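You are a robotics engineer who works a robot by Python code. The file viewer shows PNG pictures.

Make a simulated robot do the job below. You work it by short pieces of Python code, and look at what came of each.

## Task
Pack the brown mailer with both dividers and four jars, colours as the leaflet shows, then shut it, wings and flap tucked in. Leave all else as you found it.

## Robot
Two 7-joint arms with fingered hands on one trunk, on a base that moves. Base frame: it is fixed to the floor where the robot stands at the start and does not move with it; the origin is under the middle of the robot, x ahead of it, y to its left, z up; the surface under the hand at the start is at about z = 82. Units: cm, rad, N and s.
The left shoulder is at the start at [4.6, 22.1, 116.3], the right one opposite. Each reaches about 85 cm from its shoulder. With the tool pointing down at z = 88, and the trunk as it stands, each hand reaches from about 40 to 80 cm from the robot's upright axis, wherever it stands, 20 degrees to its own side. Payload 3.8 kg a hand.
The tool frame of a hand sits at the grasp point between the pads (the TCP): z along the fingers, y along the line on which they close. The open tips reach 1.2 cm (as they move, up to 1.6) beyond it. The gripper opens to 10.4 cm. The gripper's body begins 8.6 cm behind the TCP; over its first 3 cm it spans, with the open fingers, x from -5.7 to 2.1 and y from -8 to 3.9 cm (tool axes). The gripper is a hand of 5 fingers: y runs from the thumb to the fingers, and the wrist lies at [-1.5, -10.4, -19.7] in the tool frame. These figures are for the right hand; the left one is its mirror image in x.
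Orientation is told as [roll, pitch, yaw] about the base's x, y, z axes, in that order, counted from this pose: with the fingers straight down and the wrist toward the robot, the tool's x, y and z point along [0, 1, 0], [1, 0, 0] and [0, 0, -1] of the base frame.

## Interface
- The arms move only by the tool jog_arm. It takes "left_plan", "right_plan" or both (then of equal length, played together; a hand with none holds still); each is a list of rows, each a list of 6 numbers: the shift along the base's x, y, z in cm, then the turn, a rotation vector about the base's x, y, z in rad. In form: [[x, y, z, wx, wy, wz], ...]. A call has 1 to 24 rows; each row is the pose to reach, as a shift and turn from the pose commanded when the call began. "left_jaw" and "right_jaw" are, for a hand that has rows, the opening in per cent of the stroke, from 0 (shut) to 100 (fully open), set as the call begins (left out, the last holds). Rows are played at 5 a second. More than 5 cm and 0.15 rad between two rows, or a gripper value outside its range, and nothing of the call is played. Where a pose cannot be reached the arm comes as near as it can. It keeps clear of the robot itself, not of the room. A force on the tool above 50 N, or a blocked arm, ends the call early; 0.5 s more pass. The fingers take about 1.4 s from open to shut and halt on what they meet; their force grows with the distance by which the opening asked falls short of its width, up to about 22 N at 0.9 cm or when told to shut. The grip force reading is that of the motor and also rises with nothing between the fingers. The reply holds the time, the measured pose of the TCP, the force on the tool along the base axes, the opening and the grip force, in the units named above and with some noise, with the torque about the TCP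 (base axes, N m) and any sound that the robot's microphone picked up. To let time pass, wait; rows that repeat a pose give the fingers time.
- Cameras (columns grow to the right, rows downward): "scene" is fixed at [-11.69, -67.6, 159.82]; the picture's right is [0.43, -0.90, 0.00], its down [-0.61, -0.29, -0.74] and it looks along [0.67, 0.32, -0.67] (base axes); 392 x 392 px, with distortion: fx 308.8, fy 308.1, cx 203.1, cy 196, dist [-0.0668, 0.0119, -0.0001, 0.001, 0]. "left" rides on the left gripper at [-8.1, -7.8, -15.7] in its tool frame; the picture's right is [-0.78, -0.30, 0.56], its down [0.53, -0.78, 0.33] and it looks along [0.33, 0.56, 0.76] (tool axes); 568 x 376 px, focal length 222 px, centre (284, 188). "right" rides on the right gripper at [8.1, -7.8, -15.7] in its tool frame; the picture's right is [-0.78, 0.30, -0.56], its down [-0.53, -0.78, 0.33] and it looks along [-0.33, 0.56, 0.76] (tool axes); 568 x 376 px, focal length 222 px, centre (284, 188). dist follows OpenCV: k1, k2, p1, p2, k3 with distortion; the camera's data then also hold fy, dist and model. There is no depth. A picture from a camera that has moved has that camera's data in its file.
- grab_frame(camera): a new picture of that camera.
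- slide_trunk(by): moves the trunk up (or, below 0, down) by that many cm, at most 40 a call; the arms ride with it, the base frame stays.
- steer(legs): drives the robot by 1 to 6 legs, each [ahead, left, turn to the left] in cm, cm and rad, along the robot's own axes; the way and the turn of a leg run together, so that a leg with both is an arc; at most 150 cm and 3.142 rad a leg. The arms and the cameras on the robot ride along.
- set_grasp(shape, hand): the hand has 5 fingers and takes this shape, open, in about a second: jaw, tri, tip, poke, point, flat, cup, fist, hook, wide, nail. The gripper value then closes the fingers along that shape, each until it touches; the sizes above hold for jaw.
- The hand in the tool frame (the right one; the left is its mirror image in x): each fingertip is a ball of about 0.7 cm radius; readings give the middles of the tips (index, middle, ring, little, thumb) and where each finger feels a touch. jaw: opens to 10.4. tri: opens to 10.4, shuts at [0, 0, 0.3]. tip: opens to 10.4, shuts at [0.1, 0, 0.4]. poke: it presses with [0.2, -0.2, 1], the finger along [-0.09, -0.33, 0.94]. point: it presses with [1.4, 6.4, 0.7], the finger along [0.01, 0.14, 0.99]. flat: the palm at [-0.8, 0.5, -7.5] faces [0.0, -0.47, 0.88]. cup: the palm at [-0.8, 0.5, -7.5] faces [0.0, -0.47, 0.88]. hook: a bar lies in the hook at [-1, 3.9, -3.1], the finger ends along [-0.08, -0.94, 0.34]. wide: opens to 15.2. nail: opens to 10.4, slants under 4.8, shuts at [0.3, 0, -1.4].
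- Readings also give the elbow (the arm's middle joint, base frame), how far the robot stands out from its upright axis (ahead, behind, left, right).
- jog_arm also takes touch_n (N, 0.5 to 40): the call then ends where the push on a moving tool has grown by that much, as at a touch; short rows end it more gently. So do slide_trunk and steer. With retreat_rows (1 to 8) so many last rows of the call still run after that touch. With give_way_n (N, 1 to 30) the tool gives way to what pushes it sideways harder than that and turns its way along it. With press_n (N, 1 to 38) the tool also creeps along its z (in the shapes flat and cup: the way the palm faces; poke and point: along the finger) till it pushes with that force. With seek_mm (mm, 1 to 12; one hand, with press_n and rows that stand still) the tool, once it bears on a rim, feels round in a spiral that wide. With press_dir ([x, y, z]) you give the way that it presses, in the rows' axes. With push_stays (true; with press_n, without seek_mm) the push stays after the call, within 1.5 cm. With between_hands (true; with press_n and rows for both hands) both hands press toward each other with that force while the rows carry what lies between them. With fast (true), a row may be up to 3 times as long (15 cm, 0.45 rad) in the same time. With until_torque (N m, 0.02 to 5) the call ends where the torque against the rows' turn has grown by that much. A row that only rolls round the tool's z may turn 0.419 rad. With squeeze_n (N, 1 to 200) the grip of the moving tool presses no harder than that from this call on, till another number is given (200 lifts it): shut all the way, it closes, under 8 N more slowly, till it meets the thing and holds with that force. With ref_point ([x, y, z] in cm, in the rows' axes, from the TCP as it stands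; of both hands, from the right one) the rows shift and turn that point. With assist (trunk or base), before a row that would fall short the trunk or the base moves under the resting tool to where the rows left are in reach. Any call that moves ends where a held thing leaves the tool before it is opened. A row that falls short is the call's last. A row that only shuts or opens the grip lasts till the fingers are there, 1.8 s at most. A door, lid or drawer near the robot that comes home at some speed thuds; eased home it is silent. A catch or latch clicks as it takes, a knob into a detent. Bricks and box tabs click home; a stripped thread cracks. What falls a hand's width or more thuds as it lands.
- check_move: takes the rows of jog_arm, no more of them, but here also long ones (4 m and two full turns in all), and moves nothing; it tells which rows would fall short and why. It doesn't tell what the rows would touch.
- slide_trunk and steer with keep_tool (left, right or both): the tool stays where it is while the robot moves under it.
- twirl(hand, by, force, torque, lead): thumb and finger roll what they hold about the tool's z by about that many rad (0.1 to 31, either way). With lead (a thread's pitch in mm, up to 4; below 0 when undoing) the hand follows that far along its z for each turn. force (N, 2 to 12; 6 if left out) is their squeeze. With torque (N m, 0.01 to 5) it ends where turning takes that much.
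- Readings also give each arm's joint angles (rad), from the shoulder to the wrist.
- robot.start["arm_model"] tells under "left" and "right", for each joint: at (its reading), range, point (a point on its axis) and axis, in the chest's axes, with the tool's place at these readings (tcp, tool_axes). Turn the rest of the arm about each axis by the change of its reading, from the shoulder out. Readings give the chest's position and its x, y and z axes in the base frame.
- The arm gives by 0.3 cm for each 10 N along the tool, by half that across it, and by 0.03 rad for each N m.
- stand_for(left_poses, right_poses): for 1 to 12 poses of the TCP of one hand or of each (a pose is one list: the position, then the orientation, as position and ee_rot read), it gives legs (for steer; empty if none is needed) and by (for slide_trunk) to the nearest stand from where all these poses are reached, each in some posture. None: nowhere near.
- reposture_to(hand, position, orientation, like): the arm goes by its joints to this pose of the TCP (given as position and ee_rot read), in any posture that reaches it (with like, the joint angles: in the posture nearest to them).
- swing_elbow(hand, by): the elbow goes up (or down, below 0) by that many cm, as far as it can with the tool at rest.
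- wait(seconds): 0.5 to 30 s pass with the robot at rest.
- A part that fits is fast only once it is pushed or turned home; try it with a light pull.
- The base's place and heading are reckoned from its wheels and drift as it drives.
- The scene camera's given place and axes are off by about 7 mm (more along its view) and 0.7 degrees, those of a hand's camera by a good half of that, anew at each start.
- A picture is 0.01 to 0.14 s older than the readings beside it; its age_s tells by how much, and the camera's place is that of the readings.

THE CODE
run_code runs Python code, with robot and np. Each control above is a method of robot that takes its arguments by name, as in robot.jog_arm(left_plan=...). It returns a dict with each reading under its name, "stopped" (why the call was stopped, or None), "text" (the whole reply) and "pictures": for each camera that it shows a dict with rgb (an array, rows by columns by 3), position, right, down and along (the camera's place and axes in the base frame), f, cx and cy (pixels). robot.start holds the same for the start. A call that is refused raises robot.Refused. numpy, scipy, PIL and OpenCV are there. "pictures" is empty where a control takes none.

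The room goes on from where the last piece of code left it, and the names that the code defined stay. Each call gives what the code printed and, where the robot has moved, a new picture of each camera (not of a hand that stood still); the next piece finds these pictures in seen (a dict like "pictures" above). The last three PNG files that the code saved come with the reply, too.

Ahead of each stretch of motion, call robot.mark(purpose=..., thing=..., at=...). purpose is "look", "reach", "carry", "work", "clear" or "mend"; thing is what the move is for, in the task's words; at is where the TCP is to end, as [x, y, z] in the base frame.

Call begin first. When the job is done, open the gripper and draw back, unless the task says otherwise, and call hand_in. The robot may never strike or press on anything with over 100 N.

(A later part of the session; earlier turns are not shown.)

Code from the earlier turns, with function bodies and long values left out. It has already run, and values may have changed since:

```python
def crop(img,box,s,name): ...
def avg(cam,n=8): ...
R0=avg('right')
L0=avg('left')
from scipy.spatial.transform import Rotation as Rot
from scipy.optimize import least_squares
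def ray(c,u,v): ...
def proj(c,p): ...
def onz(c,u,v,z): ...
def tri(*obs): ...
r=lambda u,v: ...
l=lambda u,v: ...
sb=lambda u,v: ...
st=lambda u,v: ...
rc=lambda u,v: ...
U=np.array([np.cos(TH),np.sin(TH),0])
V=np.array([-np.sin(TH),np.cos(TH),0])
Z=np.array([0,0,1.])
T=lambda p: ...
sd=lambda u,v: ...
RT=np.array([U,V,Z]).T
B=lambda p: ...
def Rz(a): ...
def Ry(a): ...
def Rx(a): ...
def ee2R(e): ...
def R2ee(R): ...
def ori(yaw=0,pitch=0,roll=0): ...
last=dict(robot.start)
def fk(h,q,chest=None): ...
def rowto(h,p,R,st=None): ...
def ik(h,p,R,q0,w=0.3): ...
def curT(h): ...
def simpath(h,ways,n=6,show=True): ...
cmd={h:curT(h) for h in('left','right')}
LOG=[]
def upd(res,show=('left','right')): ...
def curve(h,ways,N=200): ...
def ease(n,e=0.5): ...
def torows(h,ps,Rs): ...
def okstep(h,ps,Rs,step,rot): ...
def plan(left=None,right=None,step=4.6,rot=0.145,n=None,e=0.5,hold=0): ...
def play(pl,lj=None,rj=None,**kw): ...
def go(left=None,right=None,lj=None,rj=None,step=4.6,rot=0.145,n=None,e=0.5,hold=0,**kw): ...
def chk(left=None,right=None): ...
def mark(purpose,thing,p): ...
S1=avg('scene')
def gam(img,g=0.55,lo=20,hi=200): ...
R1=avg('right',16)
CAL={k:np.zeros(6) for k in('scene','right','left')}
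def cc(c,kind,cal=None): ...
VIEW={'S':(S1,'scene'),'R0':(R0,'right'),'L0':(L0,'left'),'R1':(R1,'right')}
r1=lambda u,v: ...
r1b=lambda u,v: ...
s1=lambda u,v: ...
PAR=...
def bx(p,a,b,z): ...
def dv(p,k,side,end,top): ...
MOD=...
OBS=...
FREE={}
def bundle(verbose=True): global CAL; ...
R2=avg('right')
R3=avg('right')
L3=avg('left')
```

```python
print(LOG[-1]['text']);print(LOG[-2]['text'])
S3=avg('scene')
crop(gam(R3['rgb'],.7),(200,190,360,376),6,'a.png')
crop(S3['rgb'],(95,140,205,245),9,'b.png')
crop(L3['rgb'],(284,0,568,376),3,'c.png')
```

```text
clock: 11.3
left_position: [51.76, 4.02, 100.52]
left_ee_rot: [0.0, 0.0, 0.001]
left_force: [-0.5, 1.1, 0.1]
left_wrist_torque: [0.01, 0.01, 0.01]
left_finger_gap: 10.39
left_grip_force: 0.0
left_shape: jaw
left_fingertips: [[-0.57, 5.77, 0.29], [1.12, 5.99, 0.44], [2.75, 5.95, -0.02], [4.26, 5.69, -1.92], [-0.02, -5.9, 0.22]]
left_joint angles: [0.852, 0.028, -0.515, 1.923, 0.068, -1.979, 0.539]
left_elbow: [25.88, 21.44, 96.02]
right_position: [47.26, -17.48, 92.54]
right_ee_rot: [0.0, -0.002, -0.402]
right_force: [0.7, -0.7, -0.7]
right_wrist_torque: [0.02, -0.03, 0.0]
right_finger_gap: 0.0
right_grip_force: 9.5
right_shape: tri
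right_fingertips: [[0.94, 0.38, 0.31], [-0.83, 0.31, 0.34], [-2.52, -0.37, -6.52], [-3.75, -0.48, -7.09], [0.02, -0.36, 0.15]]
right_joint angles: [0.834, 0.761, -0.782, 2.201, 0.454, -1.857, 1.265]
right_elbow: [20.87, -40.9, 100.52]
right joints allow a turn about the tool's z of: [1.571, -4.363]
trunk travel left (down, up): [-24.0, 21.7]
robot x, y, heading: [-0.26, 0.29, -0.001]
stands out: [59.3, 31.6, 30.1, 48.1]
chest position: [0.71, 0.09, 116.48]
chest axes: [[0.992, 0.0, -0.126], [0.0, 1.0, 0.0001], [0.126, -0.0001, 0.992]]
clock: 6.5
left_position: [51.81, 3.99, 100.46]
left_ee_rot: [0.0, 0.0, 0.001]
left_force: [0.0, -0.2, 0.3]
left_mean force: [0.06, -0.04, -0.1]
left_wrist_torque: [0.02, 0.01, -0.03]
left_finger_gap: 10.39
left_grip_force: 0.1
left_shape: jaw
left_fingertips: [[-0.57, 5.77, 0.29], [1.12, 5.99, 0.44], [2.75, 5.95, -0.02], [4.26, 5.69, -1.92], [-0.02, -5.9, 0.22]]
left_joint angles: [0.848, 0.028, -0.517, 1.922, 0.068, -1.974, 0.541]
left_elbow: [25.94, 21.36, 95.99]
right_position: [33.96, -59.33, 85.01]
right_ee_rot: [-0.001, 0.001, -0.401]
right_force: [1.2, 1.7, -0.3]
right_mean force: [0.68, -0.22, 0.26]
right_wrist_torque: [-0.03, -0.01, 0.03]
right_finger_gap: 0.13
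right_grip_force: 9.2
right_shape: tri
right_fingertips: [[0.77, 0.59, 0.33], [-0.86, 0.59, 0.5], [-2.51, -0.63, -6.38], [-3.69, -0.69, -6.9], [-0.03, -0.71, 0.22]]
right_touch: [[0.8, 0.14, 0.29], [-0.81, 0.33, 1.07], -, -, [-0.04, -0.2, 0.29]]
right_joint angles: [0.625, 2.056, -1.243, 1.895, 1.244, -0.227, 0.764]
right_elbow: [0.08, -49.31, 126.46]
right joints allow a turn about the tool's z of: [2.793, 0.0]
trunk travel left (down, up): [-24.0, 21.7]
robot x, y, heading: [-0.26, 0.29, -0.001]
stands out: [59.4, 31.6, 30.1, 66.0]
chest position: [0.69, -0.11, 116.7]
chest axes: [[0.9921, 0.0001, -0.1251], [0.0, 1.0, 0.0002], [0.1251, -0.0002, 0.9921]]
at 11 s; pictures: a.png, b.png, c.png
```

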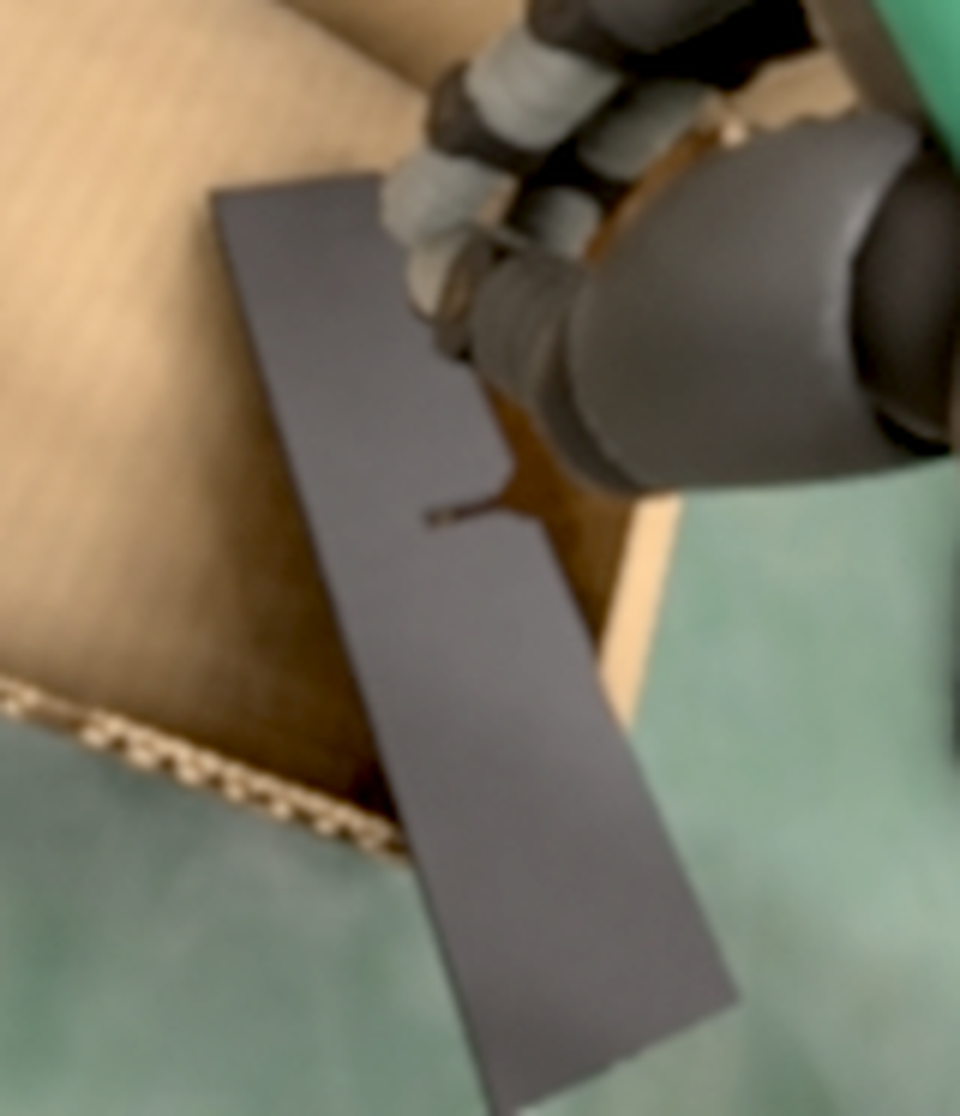

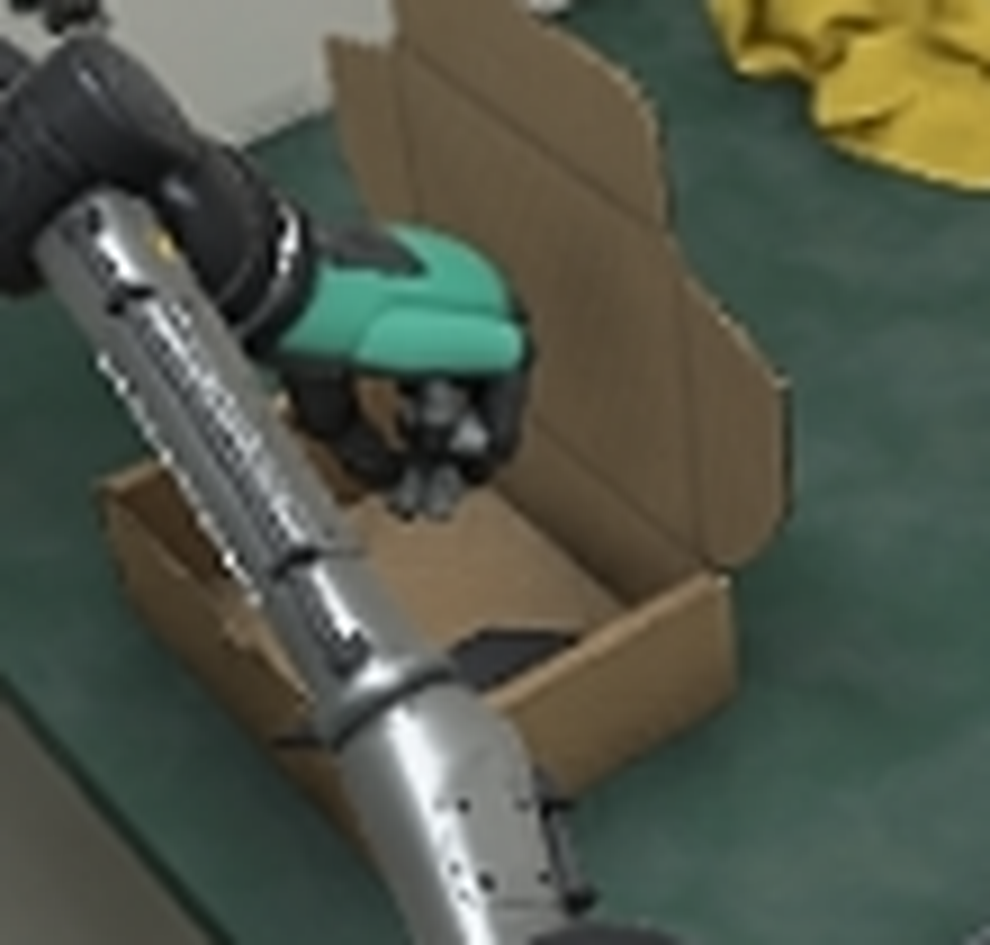

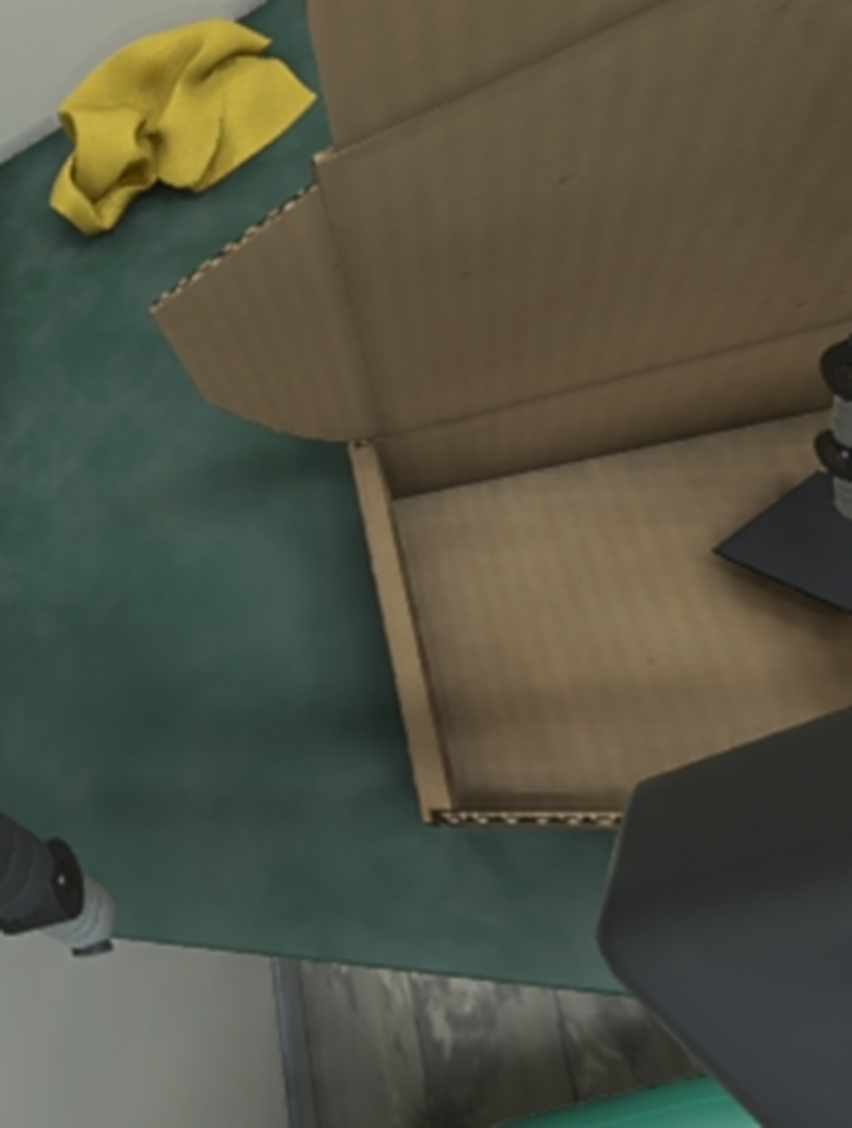

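```python
VIEW.update(R2=(R2,'right'),R3=(R3,'right'),L3=(L3,'left'),S3=(S3,'scene'))
r3=lambda u,v:(60+u/3.7,100+v/3.7); r3b=lambda u,v:(200+u/6,190+v/6); l3=lambda u,v:(368+u/5,100+v/5); s3=lambda u,v:(95+u/9,140+v/9)
OBS=[o for o in OBS if o[1] not in('blue','yellow','red','green')]
OBS+=[('R3','BLt',r3(472,53)),('R3','FLt',r3(6,568)),('R3','BLf',r3(455,183)),('R3','spot',r3(515,520)),
 ('R2','snLt',r3(614,84)),('R2','sfLt',r3(620,73)),('R2','snLb',r3(561,163)),('R2','smCt',r3(838,238)),('R2','lnLt',r3(400,203)),('R2','lfLt',r3(407,189)),('R2','lnLb',r3(365,291))]
bundle()
def C(v): return cc(*VIEW[v])
def fitrigid(obs,x0,extra=None):
    def f(x):
        R=Rot.from_rotvec(x[3:]).as_matrix()
        e=np.ravel([proj(c,x[:3]+R@np.array(p))-uv for c,p,uv in obs])
        return np.r_[e,extra(x[:3],R)] if extra else e
    s=least_squares(f,x0,loss='soft_l1');print('res',s.fun.round(1));return s.x[:3],Rot.from_rotvec(s.x[3:]).as_matrix()
LL=PAR['ll'];DH=PAR['dh']
# divider frame: X along length (toward upper end), Y toward slot edge, Z normal (up)
obs=[(C('R3'),(-LL,-DH/2,.15),r3b(211,191)),(C('R3'),(LL,DH/2,.15),r3b(741,997)),(C('R3'),(LL,-DH/2,.15),r3b(497,1122)),(C('R3'),(0,DH/2,.15),r3b(528,494)),
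(C('L3'),(-LL,-DH/2,.15),l3(768,417)),(C('L3'),(-LL,DH/2,.15),l3(945,285)),(C('S3'),(LL,-DH/2,0),s3(272,742))]
X=np.array([-.8,-.4,.45]);X/=np.linalg.norm(X);Y=np.cross(Z,X);Y/=np.linalg.norm(Y)
dp,dR=fitrigid(obs,np.r_[46,-1,86,Rot.from_matrix(np.array([X,Y,np.cross(X,Y)]).T).as_rotvec()])
print(dp,dR,[dp+dR@np.array([a*LL,b*DH/2,0]) for a in(-1,1) for b in(-1,1)])
def onplane(c,uv,p,n):
    o,d=ray(c,*uv);return o+d*((p-o)@n)/(d@n)
for uv in[(424,520),(515,467),(541,521),(497,497),(502,512)]: print(dR.T@(onplane(C('R3'),r3b(*uv),dp+.15*dR[:,2],dR[:,2])-dp))
```

```text
rms 0.5434476898563395 [(('R0', 'BLf'), array([ 1.5, -0.2])), (('R0', 'BRb'), array([-1.5,  0.7])), (('R1', 'lfLt'), array([1.5, 0.3])), (('R2', 'lnLt'), array([-1.5, -0.5])), (('R2', 'lnLb'), array([ 0.3, -3.2]))]
{'scene': (array([-0.2 ,  0.06,  1.46]), array([-0.06, -0.07, -0.31])), 'right': (array([ 0.05, -0.25,  0.06]), array([-0.13,  0.25, -0.04])), 'left': (array([ 0.16, -0.26, -0.08]), array([ 0.05,  0.14, -0.07]))}
{'bu': 50.72, 'bv': 4.81, 'ba': 0.22, 'hw': 9.89, 'hd': 7.5, 'zt': 82.15, 'H': 6.11, 'wt': 1.07, 'ft': 0.39, 'lu': 54.72, 'lv': -38.9, 'll': 8.09, 'su': 60.19, 'sv': -39.01, 'sl': 6.39, 'dz0': 81.92, 'dh': 3.83, 'dt': 0.33, 'da': 0.42}
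{'blue': array([ 59.38, -27.25,  86.18]), 'green': array([ 65.04, -51.06,  87.16]), 'ptip': array([ 74.43, -16.51,  81.84]), 'red': array([ 70.93, -38.28,  87.15]), 'spot': array([49.25,  6.53, 82.15]), 'tBL': array([ 76.26, -20.64,  82.75]), 'tFL': array([ 49.87, -20.83,  82.65]), 'wL1': array([ 57.84,  18.74, 100.21]), 'wR1': array([58.48, -9.  , 99.71]), 'wR2': array([58.16, -9.11, 94.35]), 'yellow': array([ 67.27, -26.58,  86.83]), 'ytip': array([87.67, 13.08, 81.7 ])}
res [-0.4  0.1 -0.2  0.6  0.4 -0.1 -1.5 -0.3  0.9 -0.2 -0.3 -0.4  0.7 -0.6]
[48.07 -1.19 86.57] [[-0.76  0.57  0.32]
 [-0.42 -0.8   0.43]
 [ 0.5   0.19  0.84]] [array([53.11,  3.72, 82.14]), array([55.28,  0.65, 82.86]), array([40.86, -3.02, 90.27]), array([43.03, -6.09, 91.  ])]
[0.04 0.01 0.15]
[-0.49  2.04  0.15]
[0.63 2.08 0.15]
[-0.02  1.47  0.15]
[0.27 1.44 0.15]
at 11 s; pictures: none, as the robot has not moved
```

```python
OBS=[o for o in OBS if not(o[0]=='R2' and o[1][0]=='l')]
bundle()
for n,uv in [('lnLt',r3(400,203)),('lfLt',r3(407,189)),('lnLb',r3(365,291))]:
    p=MOD[n](PAR);print(n,p,onz(C('R2'),*uv,p[2]))
def fitlong():
    LL=PAR['ll'];DH=PAR['dh']
    obs=[(C('R3'),(-LL,-DH/2,.15),r3b(211,191)),(C('R3'),(LL,DH/2,.15),r3b(741,997)),(C('R3'),(LL,-DH/2,.15),r3b(497,1122)),(C('R3'),(0,DH/2,.15),r3b(528,494)),
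    (C('L3'),(-LL,-DH/2,.15),l3(768,417)),(C('L3'),(-LL,DH/2,.15),l3(945,285)),(C('S3'),(LL,-DH/2,0),s3(272,742))]
    return fitrigid(obs,np.r_[dp,Rot.from_matrix(dR).as_rotvec()],lambda p,R:[5*((p+R@np.array([-LL,-DH/2,-.15]))[2]-PAR['zt']-.35)])
dp,dR=fitlong();print(dp,dR)
RLg=np.array([-dR[:,0],dR[:,1],-dR[:,2]]).T; pLg=dp+6.3*dR[:,0]
print(pLg,RLg)
for yw in(0,23):
    RL=ori(-90+yw,45);pL=np.array([40,-2,101.])
    pc=pL+6.3*RL[:,0];RR=ori(90+yw,45);pR=pc+2.2*RL[:,0]
    print('yaw',yw)
    simpath('left',[('pre',pLg+6*dR[:,2],RLg),('g',pLg,RLg),('ho',pL,RL)])
    simpath('right',[('pre',pR-10*RR[:,2],RR),('ho',pR,RR),('put',(50.6,2.6,84.5),ori(0))])
    chk(left=[(pLg+6*dR[:,2],RLg),(pLg,RLg),(pL,RL)],right=[(pR-14*RR[:,2],RR),(pR-10*RR[:,2],RR),(pR-3*RR[:,2],RR)])
crop(S3['rgb'],(205,240,285,320),12,'a.png')
```

```text
rms 0.4228096328369526 [(('R0', 'BLf'), array([ 1.4, -0.2])), (('R0', 'BRb'), array([-1.4,  0.7])), (('R2', 'snLt'), array([-0.1, -1.4])), (('R2', 'smCt'), array([-1.3, -0.7]))]
{'scene': (array([-0.24,  0.08,  1.59]), array([-0.07, -0.11, -0.29])), 'right': (array([ 0.09, -0.11,  0.04]), array([-0.07,  0.09,  0.01])), 'left': (array([ 0.2 , -0.17, -0.13]), array([ 0.03,  0.13, -0.06]))}
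{'bu': 50.59, 'bv': 4.77, 'ba': 0.23, 'hw': 9.89, 'hd': 7.49, 'zt': 82.19, 'H': 6.1, 'wt': 1.06, 'ft': 0.39, 'lu': 54.58, 'lv': -38.86, 'll': 8.09, 'su': 60.0, 'sv': -38.99, 'sl': 6.34, 'dz0': 82.02, 'dh': 3.81, 'dt': 0.27, 'da': 0.37}
{'blue': array([ 59.38, -27.25,  86.18]), 'green': array([ 65.04, -51.06,  87.16]), 'ptip': array([ 74.26, -16.53,  81.9 ]), 'red': array([ 70.93, -38.28,  87.15]), 'spot': array([49.12,  6.52, 82.17]), 'tBL': array([ 76.09, -20.65,  82.8 ]), 'tFL': array([ 49.74, -20.85,  82.74]), 'wL1': array([ 57.75,  18.72, 100.19]), 'wR1': array([58.32, -9.1 , 99.82]), 'wR2': array([58.01, -9.19, 94.44]), 'yellow': array([ 67.27, -26.58,  86.83]), 'ytip': array([87.5 , 13.06, 81.71])}
lnLt [ 54.39 -30.77  85.82] [ 54.37 -30.96  85.82]
lfLt [ 54.66 -30.76  85.82] [ 54.69 -30.9   85.82]
lnLb [ 54.39 -30.77  82.02] [ 54.1  -30.99  82.02]
res [-0.2 -0.2 -0.1  1.   0.6  0.1 -1.4 -0.3  0.6 -0.5 -0.5 -0.3  0.6 -0.8 -2.4]
[47.96 -1.17 86.61] [[-0.76  0.56  0.33]
 [-0.41 -0.81  0.42]
 [ 0.51  0.18  0.84]]
[43.19 -3.78 89.8 ] [[ 0.76  0.56 -0.33]
 [ 0.41 -0.81 -0.42]
 [-0.51  0.18 -0.84]]
yaw 0
pre          err 0.00/0.00 q [ 0.78 -0.32 -0.42  1.34  0.97 -1.68 -0.39] elb [17. 20. 96.] wr [ 47.  16. 109.]
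g            err 0.00/0.00 q [ 0.65 -0.31 -0.5   1.38  0.93 -1.6  -0.43] elb [14. 19. 94.] wr [ 45.  14. 104.]
ho           err 0.00/0.00 q [ 0.56 -0.31 -0.35  1.64  1.33 -1.67 -1.  ] elb [12. 19. 92.] wr [ 41.  19. 108.]
pre          err 0.00/0.01 q [ 0.34  2.08 -0.59  1.98  0.48  1.04  1.09] elb [ 23. -43. 129.] wr [ 50. -30. 115.]
ho           err 0.00/0.00 q [-0.03  1.79 -0.22  2.01  0.3   0.77  1.09] elb [ 28. -43. 121.] wr [ 50. -23. 108.]
put          err 0.00/0.01 q [ 0.65  0.75 -0.81  2.12  0.28 -1.68  1.27] elb [ 32. -30.  97.] wr [ 40.   1. 104.]
every row is in reach
left fingertips at the last pose, as now bent (base frame): [[33.7, -21.2, 105.0], [35.2, -22.0, 105.0], [36.8, -22.5, 105.3], [38.8, -21.6, 106.5], [37.5, -13.7, 96.8]]
right fingertips at the last pose, as now bent (base frame): [[42.3, -22.0, 103.2], [43.8, -22.8, 103.2], [43.3, -28.3, 107.5], [44.2, -29.2, 107.7], [42.8, -23.0, 102.8]]
yaw 23
pre          err 0.00/0.00 q [ 0.78 -0.32 -0.42  1.34  0.97 -1.68 -0.39] elb [17. 20. 96.] wr [ 47.  16. 109.]
g            err 0.00/0.00 q [ 0.65 -0.31 -0.5   1.38  0.93 -1.6  -0.43] elb [14. 19. 94.] wr [ 45.  14. 104.]
ho           err 0.00/0.00 q [ 0.32 -0.22 -0.45  2.    1.07 -1.36 -0.81] elb [ 6. 19. 89.] wr [ 33.  18. 108.]
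pre          err 0.00/0.03 q [ 0.98  1.3  -0.75  1.59  2.8  -1.39 -1.42] elb [ 32. -40. 111.] wr [ 60. -24. 115.]
ho           err 0.00/0.00 q [ 0.88  1.21 -0.82  1.7   2.73 -1.19 -1.52] elb [ 32. -39. 108.] wr [ 58. -18. 108.]
put          err 0.00/0.04 q [ 0.76  0.82 -0.93  2.12  0.36 -1.65  1.36] elb [ 34. -31. 100.] wr [ 40.   1. 104.]
every row is in reach
left fingertips at the last pose, as now bent (base frame): [[35.3, -21.8, 105.0], [37.0, -21.9, 105.0], [38.7, -21.7, 105.3], [40.2, -20.2, 106.5], [36.0, -13.4, 96.8]]
right fingertips at the last pose, as now bent (base frame): [[43.5, -19.2, 103.2], [45.2, -19.3, 103.2], [46.9, -24.6, 107.5], [48.1, -25.0, 107.7], [44.4, -19.9, 102.8]]
at 11 s; pictures: scene, a.png
```

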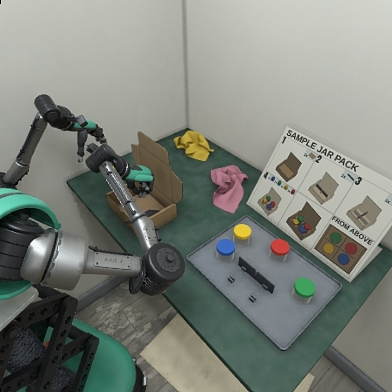

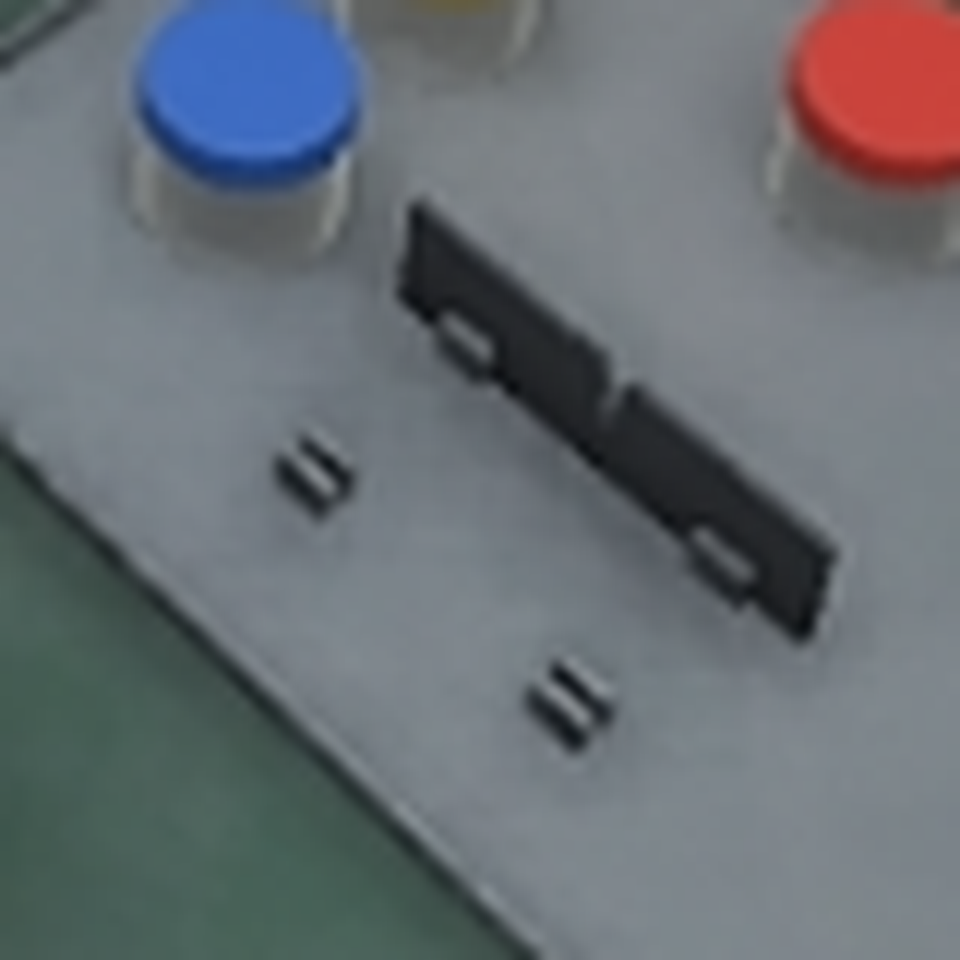

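```python
qLg=simpath('left',[('g',pLg,RLg)],show=False);qR=np.array(last['right_joint angles'])
def ikpath(h,q,p0,R0_,p,R,n=4):
    rv=Rot.from_matrix(R@R0_.T).as_rotvec();tr=0
    for t in np.linspace(0,1,n+1)[1:]:
        q2,err=ik(h,p0+(p-p0)*t,Rot.from_rotvec(rv*t).as_matrix()@R0_,q);tr+=np.abs(q2-q).sum();q=q2
    return q,err,tr
for yw in(-20,0,15):
  for pt in(45,65):
    for tl in(0,-25):
        A=Rz(yw)@Ry(tl);RL=A@ori(-90,pt);pL=np.array([41,-2,99.]);RR=np.array([-RL[:,0],-RL[:,2],-RL[:,1]]).T;pR=pL+8.5*RL[:,0]
        a=ikpath('left',qLg,pLg,RLg,pL,RL);b=ikpath('right',qR,*curT('right'),pR-6*RR[:,2],RR)
        print(yw,pt,tl,'L',a[0],round(a[1],2),round(a[2],1),'R',b[0],round(b[1],2),round(b[2],1))
```

```text
-20 45 0 L [ 0.82 -0.37 -0.32  1.15  1.48 -1.89 -1.25] 0.0 2.3 R [ 1.12  2.01 -1.34  2.28  0.36  0.55  1.07] 0.0 6.4
-20 45 -25 L [ 0.73 -0.31 -0.36  1.33  1.51 -1.84 -1.61] 0.0 2.5 R [ 1.29  2.16 -1.39  2.49  0.32  0.43  0.74] 0.1 6.6
-20 65 0 L [ 0.78 -0.38 -0.24  0.98  1.69 -1.88 -1.36] 0.0 2.9 R [ 1.3   1.88 -1.17  2.29  2.34 -0.57 -0.77] 0.02 8.6
-20 65 -25 L [ 0.79 -0.38 -0.25  0.97  1.71 -1.96 -1.77] 0.0 3.5 R [ 1.31  1.98 -1.04  2.49  1.98 -0.45 -0.66] 2.27 8.0
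0 45 0 L [ 0.57 -0.28 -0.36  1.57  1.36 -1.64 -1.06] 0.0 1.6 R [ 0.26  1.85 -0.49  1.96  0.3   0.91  1.14] 0.01 7.2
0 45 -25 L [ 0.5  -0.21 -0.41  1.71  1.37 -1.56 -1.44] 0.0 2.2 R [ 0.86  1.93 -0.98  2.18  0.25  0.79  0.8 ] 0.0 6.3
0 65 0 L [ 0.46 -0.36 -0.23  1.45  1.55 -1.64 -1.26] 0.0 2.4 R [ 0.84  1.6  -0.67  2.01  2.5  -0.88 -1.07] 0.01 8.3
0 65 -25 L [ 0.48 -0.33 -0.26  1.45  1.6  -1.69 -1.67] 0.0 3.0 R [ 1.36  1.84 -1.11  2.34  2.42 -0.62 -1.27] 0.02 9.3
15 45 0 L [ 0.41 -0.22 -0.42  1.82  1.21 -1.43 -0.94] 0.0 1.8 R [ 0.75  1.38 -0.69  1.71  2.84 -1.17 -1.55] 0.01 10.7
15 45 -25 L [ 0.36 -0.13 -0.49  1.94  1.21 -1.31 -1.3 ] 0.0 2.5 R [ 0.51  1.7  -0.54  1.95  0.01  1.04  0.99] 0.01 7.0
15 65 0 L [ 0.25 -0.32 -0.29  1.72  1.45 -1.41 -1.24] 0.0 2.6 R [ 0.64  0.97 -0.13  1.81  2.03 -1.47 -0.9 ] 0.01 8.5
15 65 -25 L [ 0.29 -0.27 -0.33  1.72  1.51 -1.44 -1.64] 0.0 3.1 R [ 1.17  1.67 -0.93  2.15  2.57 -0.85 -1.52] 0.01 9.3
at 11 s; pictures: none, as the robot has not moved
```

```python
RLh=ori(-90,45);pLh=np.array([40.5,-2,99.]);RRh=ori(90,45);pRh=pLh+8.4*RLh[:,0]
mark('mend','long divider',pLg)
upd(robot.set_grasp(shape='tri',hand='left'),('left',))
pre=pLg+4.5*dR[:,2]
go(left=[((46,16,100),ori(-5)),((45.3,5,97.5),ori(-40,-3,-5)),(pre,RLg)],right=[((49.5,-6,99),ori(35,15)),(pRh-9*RRh[:,2]+np.array([0,-3,0]),RRh)],lj=56,rj=26)
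print(last['left_fingertips'])
L4=avg('left');R4=avg('right');S4=avg('scene')
crop(gam(L4['rgb'],.7),(180,100,460,330),4.5,'a.png')
crop(gam(R4['rgb'],.7),(100,100,400,376),4,'b.png')
```

```text
left p [ 46.03  24.01 100.52] eul [ 0.   0.  23.3] F [ 0.5  0.1 -0.6] tq [0.0, -0.01, -0.04] gap 10.17 grip 0.1 elb [15. 30. 96.] q [0.852, 0.028, -0.515, 1.923, 0.068, -1.979, 0.539]
left p [46.02 17.63 99.96] eul [-0.1  0.7  1.1] F [ 0.87 -0.5   0.6 ] tq [-0.01, 0.0, 0.0] gap 5.8 grip 0.2 elb [16. 34. 98.] q [0.953, 0.159, -0.689, 1.925, 0.457, -1.826, 0.522]
right p [49.85 -3.49 96.8 ] eul [ 0.9 -9.1 20.9] F [ 1.47 -0.13  1.  ] tq [0.0, 0.02, 0.05] gap 2.57 grip 0.1 elb [ 30. -41. 109.] q [0.581, 1.285, -0.48, 2.466, 0.714, -1.339, 1.065]
  | left joints allow a turn about the tool's z of: [2.793, -2.618]
  | right joints allow a turn about the tool's z of: [0.698, -4.014]
  | the left forearm leant on something, up to 22 N
  | stops so far: 1
  | stopped in row 6 (left hand): the arm was blocked; the commanded pose is now the measured one
STOPPED stopped in row 6 (left hand): the arm was blocked; the commanded pose is now the measured one
[[-0.93, 3.62, 0.42], [0.95, 3.64, 0.38], [2.5, -0.65, -5.48], [3.69, -0.81, -6.12], [-0.03, -3.68, 0.22]]
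at 14 s; pictures: scene, right, left, a.png, b.png
```

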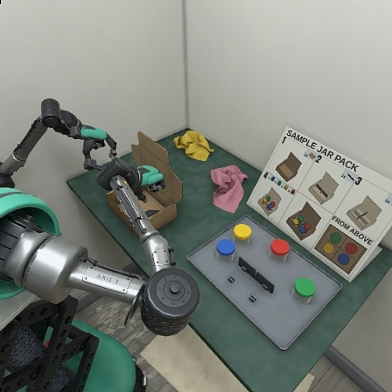

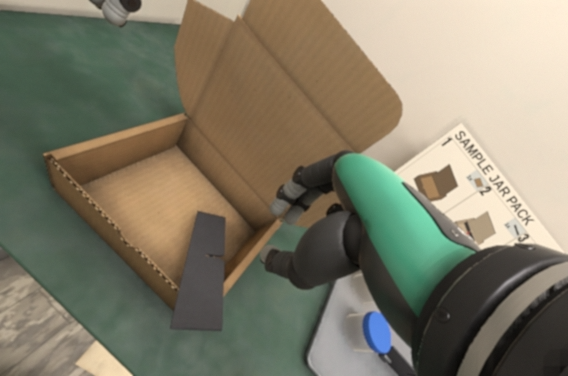

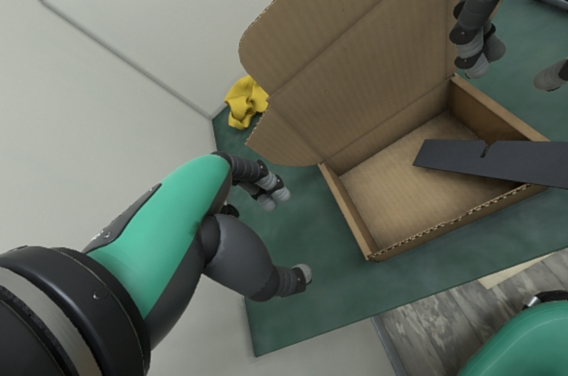

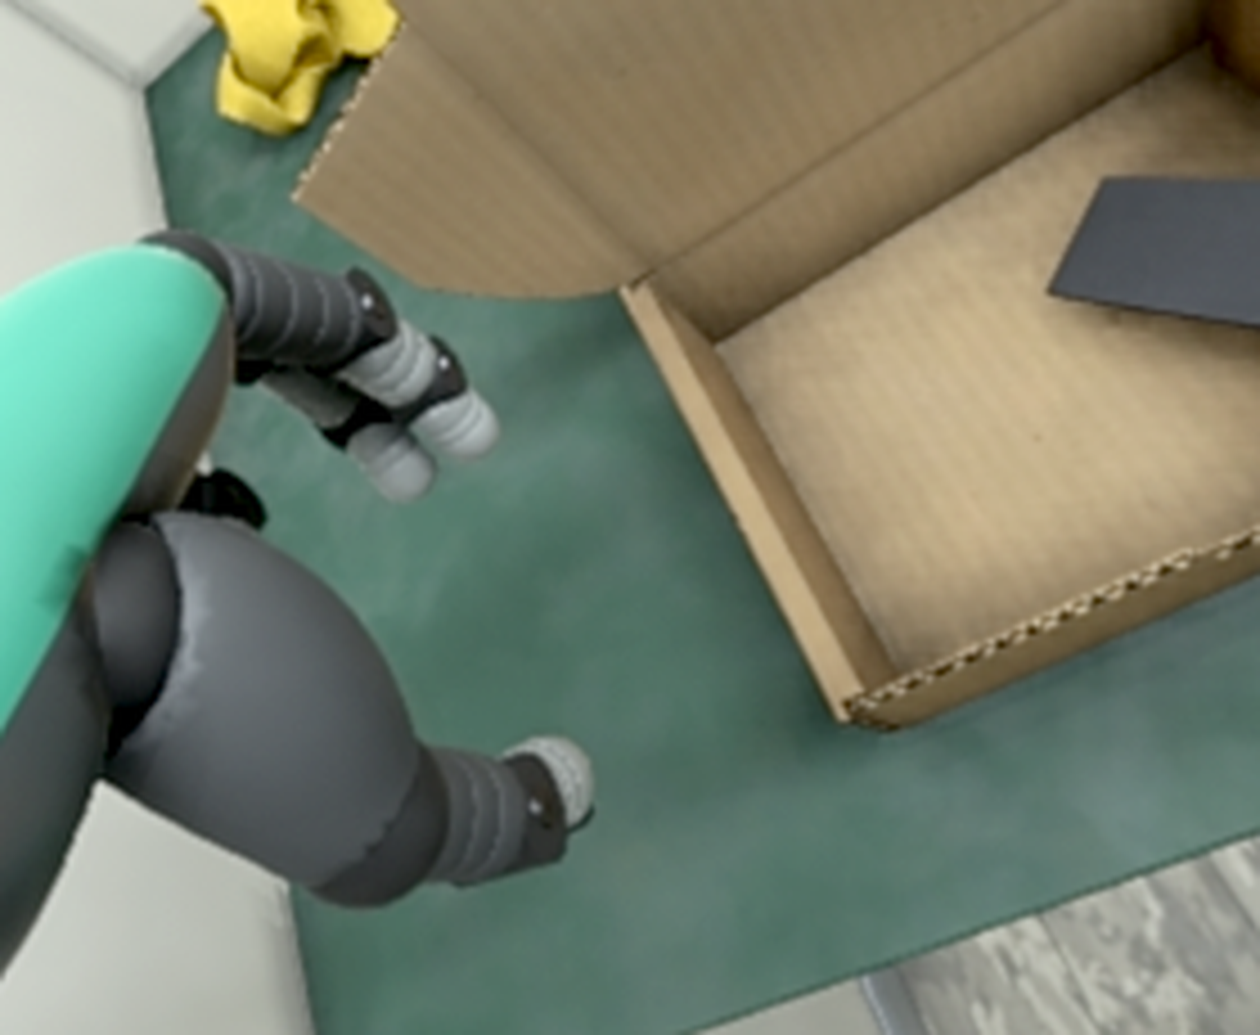

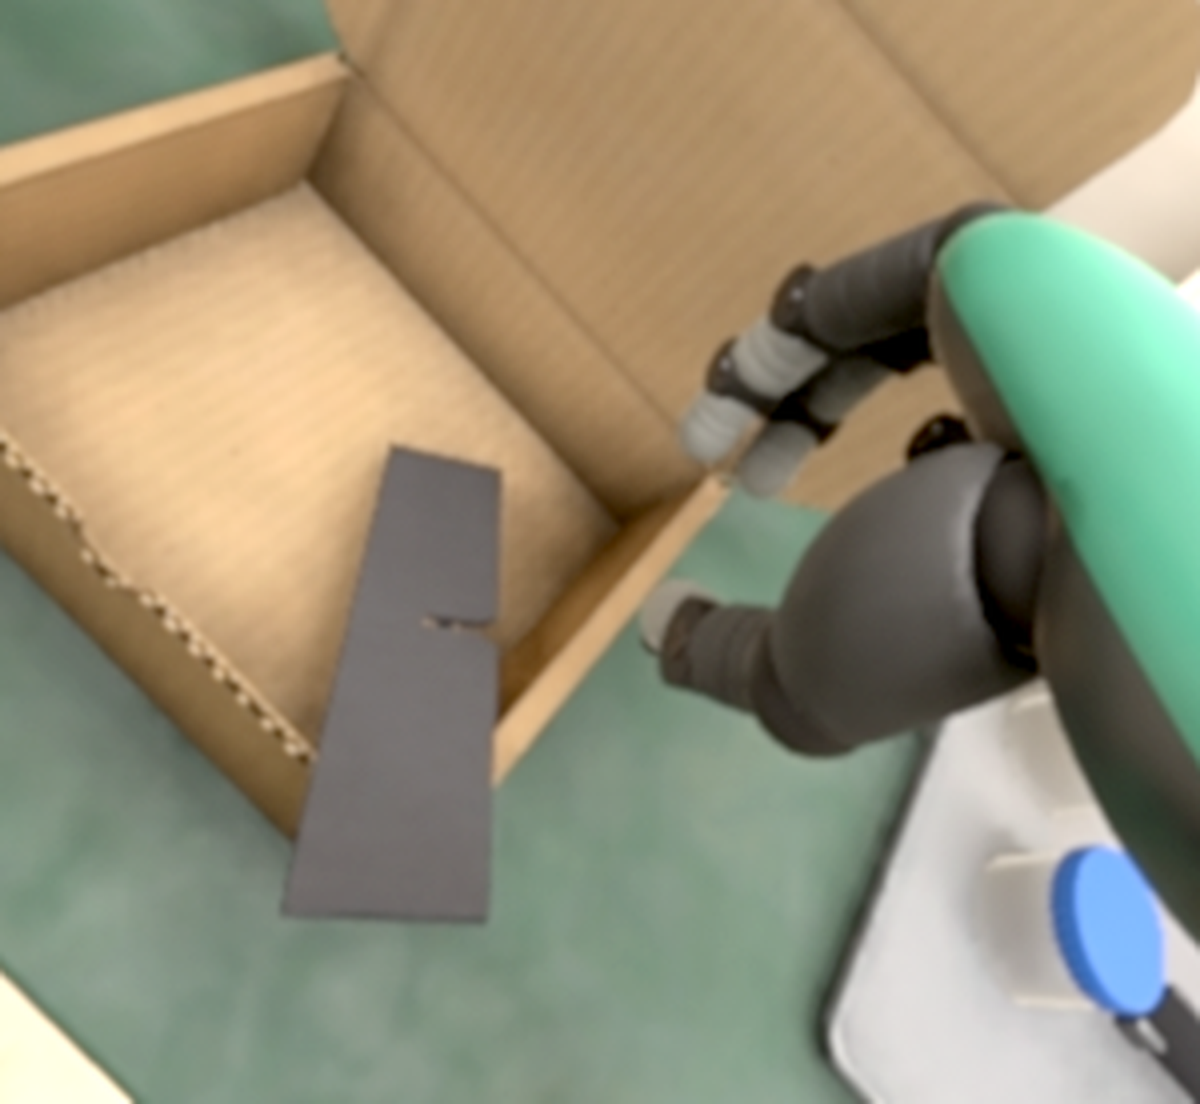

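```python
VIEW.update(R4=(R4,'right'),L4=(L4,'left'),S4=(S4,'scene'))
print('mat',[onz(C('S'),*p,0) for p in [(141,353),(176,316),(173,392)]],[onz(C('L4'),*p,0) for p in [(478,279),(492,287),(540,250)]],[onz(C('R4'),*p,0) for p in [(78,357),(96,340)]])
print('mat corner',tri((C('L4'),(478,279)),(C('R4'),(78,357))),tri((C('S'),(141,353)),(C('R4'),(78,357))))
print('base outline',[onz(C('S4'),*p,22) for p in [(137,372),(130,352),(115,338),(95,328)]],[onz(C('L4'),*p,22) for p in [(568,303),(535,305),(500,325),(470,365)]])
print('wall foot',[onz(C('L4'),*p,0) for p in [(382,320),(398,372)]])
crop(S4['rgb'],(60,270,260,392),6,'a.png')
crop(L4['rgb'],(360,220,568,376),5,'b.png')
sv=dict(last)
def elbcircle(h,p,R):
    w=np.array(p)+R@np.array([1.5 if h=='left' else -1.5,-10.4,-19.7]);s=T(fk(h,last[h+'_joint angles'])[2][1]);d=np.linalg.norm(w-s);n=(w-s)/d
    a=(29.4**2-32.9**2+d*d)/(2*d);rr=np.sqrt(max(29.4**2-a*a,0));c=s+a*n
    return round(d,1),round(c[1]+rr*np.sqrt(1-n[1]**2),1)
for dv_,turn in((-16,0),(-17,-10),(-17,-23)):
    Rb=Rz(turn);last['chest position']=Rb@np.array(sv['chest position'])+dv_*V;last['chest axes']=(Rb@np.array(sv['chest axes']).T).T
    for h in('left','right'):
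        p,R,_=fk(h,last[h+'_joint angles']);last[h+'_position']=p;last[h+'_ee_rot']=R2ee(R)
    print('---',dv_,turn)
    LW=[('g',pLg,RLg),('ho',pLh,RLh),('put',(47,5,85),ori(-90)),('wing',(58,18,98),ori(0)),('side',(50,16,95),ori(0,0,-30))]
    simpath('left',LW,n=4);print([elbcircle('left',p,R) for n,p,R in LW])
    simpath('right',[('ho',pRh,RRh),('put',(50.6,2.6,84.5),ori(0)),('short',(60.4,-39.4,84.5),ori(0)),('red',(71,-38.3,86),ori(20)),('gput',(54,9,86.5),ori(90,0,-20))],n=4)
last.update(sv)
```

```text
mat [array([31.94, -2.05,  0.  ]), array([57.08,  1.98,  0.  ]), array([ 33.24, -26.3 ,   0.  ])] [array([35.45, -1.89,  0.  ]), array([31.77, -4.02,  0.  ]), array([ 37.45, -23.3 ,   0.  ])] [array([32.95, -1.38,  0.  ]), array([38.34, -1.18,  0.  ])]
mat corner (array([34.59, -0.98, 11.6 ]), array([1.19, 1.19])) (array([32.5 , -1.29, -2.19]), array([0.37, 0.37]))
base outline [array([ 24.25, -16.24,  22.  ]), array([26.42, -7.47, 22.  ]), array([24.6 ,  2.04, 22.  ]), array([19.97, 11.96, 22.  ])] [array([ 24.87, -13.32,  22.  ]), array([26.33, -7.17, 22.  ]), array([24.25,  2.82, 22.  ]), array([17.58, 15.31, 22.  ])]
wall foot [array([32.93, 38.27,  0.  ]), array([15.37, 41.41,  0.  ])]
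--- -16 0
g            err 0.00/0.00 q [ 0.77  0.06 -0.45  1.39  1.29 -1.67 -0.52] elb [14. 14. 94.] wr [ 45.  14. 104.]
ho           err 0.00/0.00 q [ 0.69  0.03 -0.21  1.51  1.68 -1.79 -1.11] elb [12. 14. 93.] wr [ 42.  19. 106.]
put          err 0.00/0.00 q [ 0.96  0.12 -0.58  1.18  1.17 -1.73 -1.33] elb [16. 17. 98.] wr [ 48.  15. 105.]
wing         err 0.00/0.00 q [ 1.11  0.13 -0.42  1.26  0.49 -1.49  0.01] elb [ 18.  19. 102.] wr [ 48.  19. 118.]
side         err 0.00/0.00 q [ 0.79  0.17 -0.1   1.53  0.83 -1.58  0.08] elb [12. 18. 95.] wr [ 40.  27. 111.]
[(np.float64(51.5), np.float64(26.9)), (np.float64(49.3), np.float64(30.4)), (np.float64(54.9), np.float64(25.0)), (np.float64(53.7), np.float64(27.6)), (np.float64(49.0), np.float64(33.1))]
ho           err 0.01/0.02 q [ 0.52  0.78 -0.42  1.92  1.87 -0.74 -0.91] elb [ 31. -48.  97.] wr [ 50. -23. 106.]
put          err 0.00/0.01 q [ 0.57 -0.09 -0.58  1.66 -0.37 -1.69  0.88] elb [ 25. -25.  91.] wr [ 40.   1. 104.]
short        err 0.00/0.00 q [ 0.1   0.48  0.39  1.97  0.37 -1.44  0.22] elb [ 21. -47.  91.] wr [ 50. -41. 104.]
red          err 0.00/0.00 q [ 0.52  0.61  0.22  1.44  0.63 -1.33 -0.21] elb [ 30. -46.  96.] wr [ 62. -43. 106.]
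gput         err 0.00/0.00 q [ 0.79  0.09 -0.59  1.48  0.53 -1.27 -0.65] elb [ 32. -28.  95.] wr [ 49.  -1. 106.]
--- -17 -10
g            err 0.00/0.00 q [ 0.63  0.24 -0.29  1.59  1.33 -1.68 -0.46] elb [14. 15. 93.] wr [ 45.  14. 104.]
ho           err 0.00/0.00 q [ 0.56  0.18 -0.04  1.68  1.74 -1.78 -1.05] elb [13. 14. 91.] wr [ 42.  19. 106.]
put          err 0.00/0.00 q [ 0.8   0.33 -0.42  1.4   1.2  -1.77 -1.26] elb [17. 18. 96.] wr [ 48.  15. 105.]
wing         err 0.00/0.00 q [ 0.97  0.31 -0.25  1.47  0.49 -1.58  0.02] elb [ 20.  19. 100.] wr [ 48.  19. 118.]
side         err 0.00/0.00 q [ 0.65  0.28  0.12  1.69  0.84 -1.65  0.09] elb [14. 18. 93.] wr [ 40.  27. 111.]
[(np.float64(47.8), np.float64(28.8)), (np.float64(45.9), np.float64(31.8)), (np.float64(51.2), np.float64(27.4)), (np.float64(50.0), np.float64(29.7)), (np.float64(45.7), np.float64(33.8))]
ho           err 0.01/0.01 q [ 0.72  0.51 -0.6   1.74  1.78 -0.84 -0.92] elb [ 29. -46.  96.] wr [ 50. -23. 106.]
put          err 0.00/0.01 q [ 0.67 -0.24 -0.7   1.44 -0.34 -1.61  0.9 ] elb [ 24. -25.  93.] wr [ 40.   1. 104.]
short        err 0.00/0.00 q [ 0.33  0.47  0.06  1.84  0.32 -1.43  0.27] elb [ 21. -49.  91.] wr [ 50. -41. 104.]
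red          err 0.00/0.00 q [ 0.77  0.47 -0.05  1.27  0.57 -1.29 -0.22] elb [ 30. -46.  97.] wr [ 62. -43. 106.]
gput         err 0.00/0.00 q [ 0.92 -0.11 -0.71  1.22  0.56 -1.18 -0.71] elb [ 30. -27.  98.] wr [ 49.  -1. 106.]
--- -17 -23
g            err 0.00/0.00 q [ 0.4   0.4  -0.03  1.81  1.39 -1.67 -0.39] elb [15. 16. 91.] wr [ 45.  14. 104.]
ho           err 0.00/0.00 q [ 0.35  0.29  0.24  1.88  1.81 -1.77 -1.  ] elb [14. 14. 90.] wr [ 42.  19. 106.]
put          err 0.00/0.00 q [ 0.54  0.52 -0.15  1.65  1.24 -1.79 -1.18] elb [18. 19. 94.] wr [ 48.  15. 105.]
wing         err 0.00/0.00 q [ 0.74  0.52  0.02  1.71  0.52 -1.67  0.05] elb [22. 20. 97.] wr [ 48.  19. 118.]
side         err 0.00/0.00 q [ 0.45  0.35  0.45  1.87  0.87 -1.74  0.09] elb [16. 16. 91.] wr [ 40.  27. 111.]
[(np.float64(43.1), np.float64(30.8)), (np.float64(41.3), np.float64(33.1)), (np.float64(46.5), np.float64(29.9)), (np.float64(45.3), np.float64(31.8)), (np.float64(41.6), np.float64(34.3))]
ho           err 0.01/0.01 q [ 0.86  0.21 -0.71  1.5   1.74 -0.96 -1.01] elb [ 26. -43.  96.] wr [ 50. -23. 106.]
put          err 0.01/0.01 q [ 0.82 -0.38 -0.91  1.18 -0.19 -1.51  0.97] elb [ 23. -26.  97.] wr [ 40.   1. 104.]
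short        err 0.00/0.00 q [ 0.63  0.45 -0.35  1.63  0.37 -1.35  0.35] elb [ 20. -51.  94.] wr [ 50. -41. 104.]
red          err 0.00/0.00 q [ 1.06  0.29 -0.39  0.93  0.63 -1.15 -0.23] elb [ 29. -46. 102.] wr [ 62. -43. 106.]
gput         err 0.01/0.01 q [ 1.08 -0.37 -0.88  0.86  0.71 -1.04 -0.81] elb [ 27. -26. 103.] wr [ 49.  -1. 106.]
at 14 s; pictures: a.png, b.png
```

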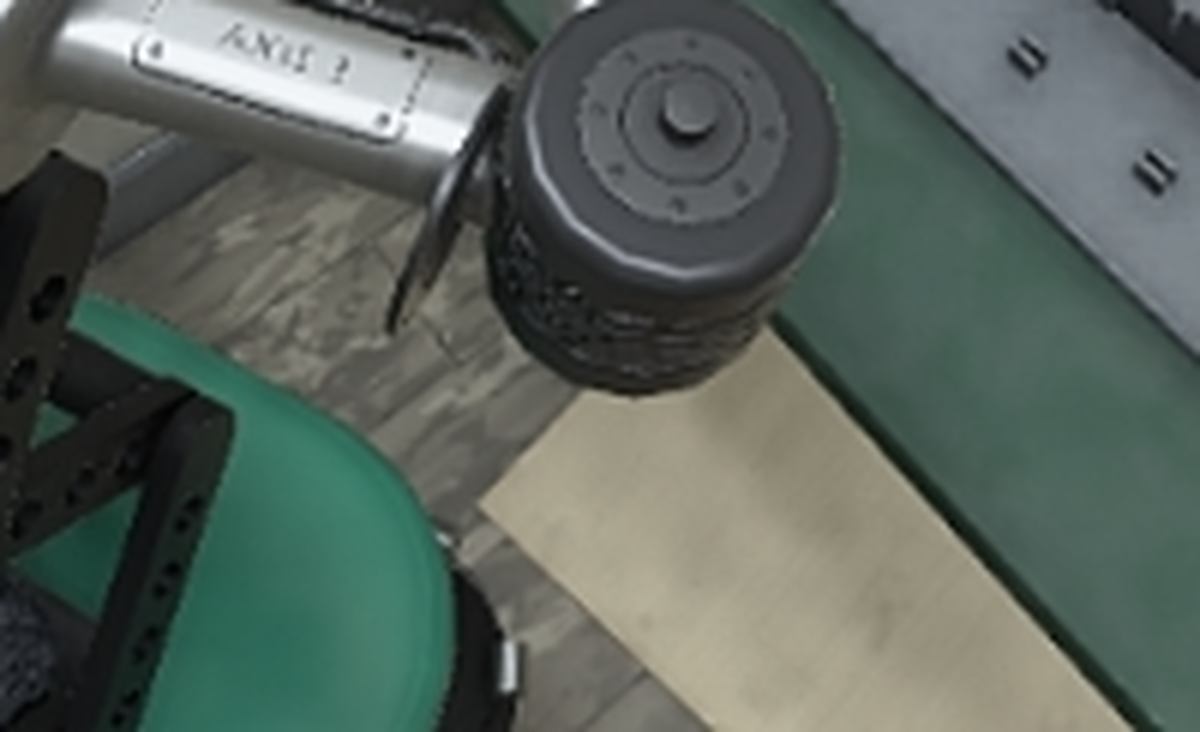

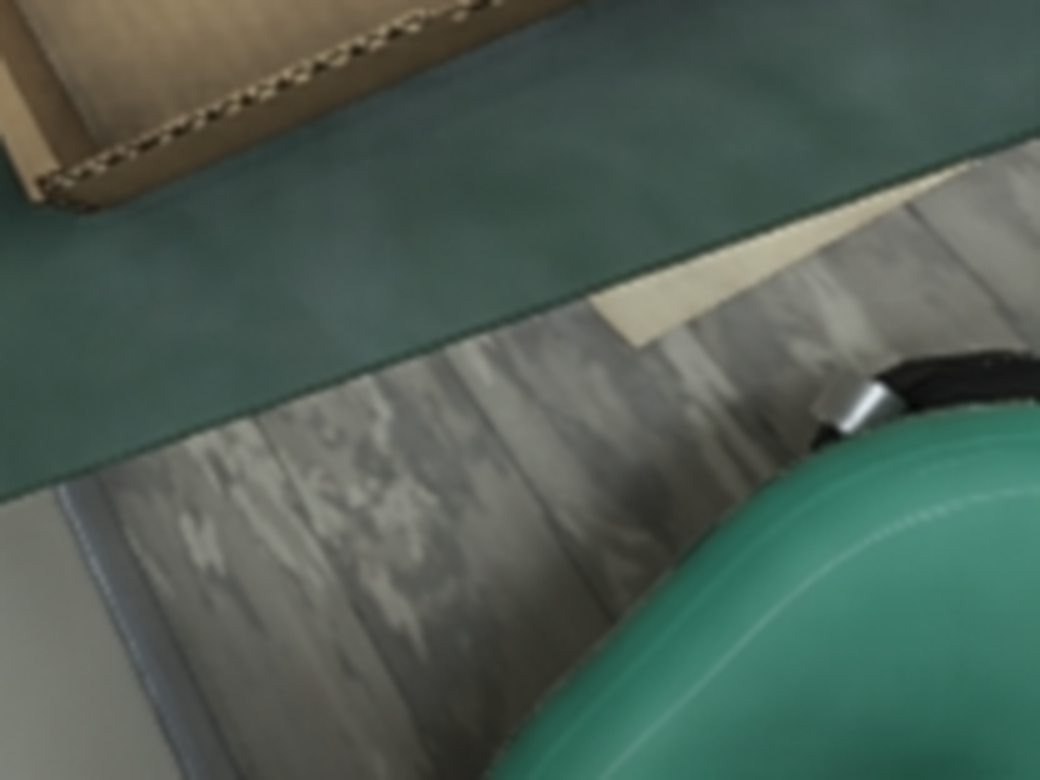

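```python
mark('mend','long divider',(46,1.6,100))
d=-16*V-0.3*U
upd(robot.steer(legs=[[float(d[0]),float(d[1]),0.0]]));print(last['robot x, y, heading'],last['chest position'])
for h in cmd: cmd[h]=curT(h)
L5=avg('left');R5=avg('right');S5=avg('scene')
crop(gam(L5['rgb'],.7),(150,60,480,340),3.8,'a.png')
crop(gam(R5['rgb'],.7),(0,0,300,330),3.6,'b.png')
```

```text
left p [ 45.45   1.86 100.01] eul [0.1 0.3 1.2] F [ 0.83 -0.41  0.3 ] tq [0.04, -0.01, 0.02] gap 5.8 grip 0.1 elb [15. 18. 98.] q [0.951, 0.161, -0.689, 1.929, 0.454, -1.822, 0.524]
right p [ 49.26 -19.38  96.69] eul [ 1.  -9.1 20.9] F [-0.22  0.01 -0.4 ] tq [0.0, -0.01, 0.01] gap 2.57 grip 0.0 elb [ 29. -57. 109.] q [0.581, 1.279, -0.485, 2.464, 0.709, -1.342, 1.066]
  | stops so far: 1
[-6.85, -14.5, 0.0] [-5.98, -14.61, 116.64]
at 16 s; pictures: scene, right, left, a.png, b.png
```

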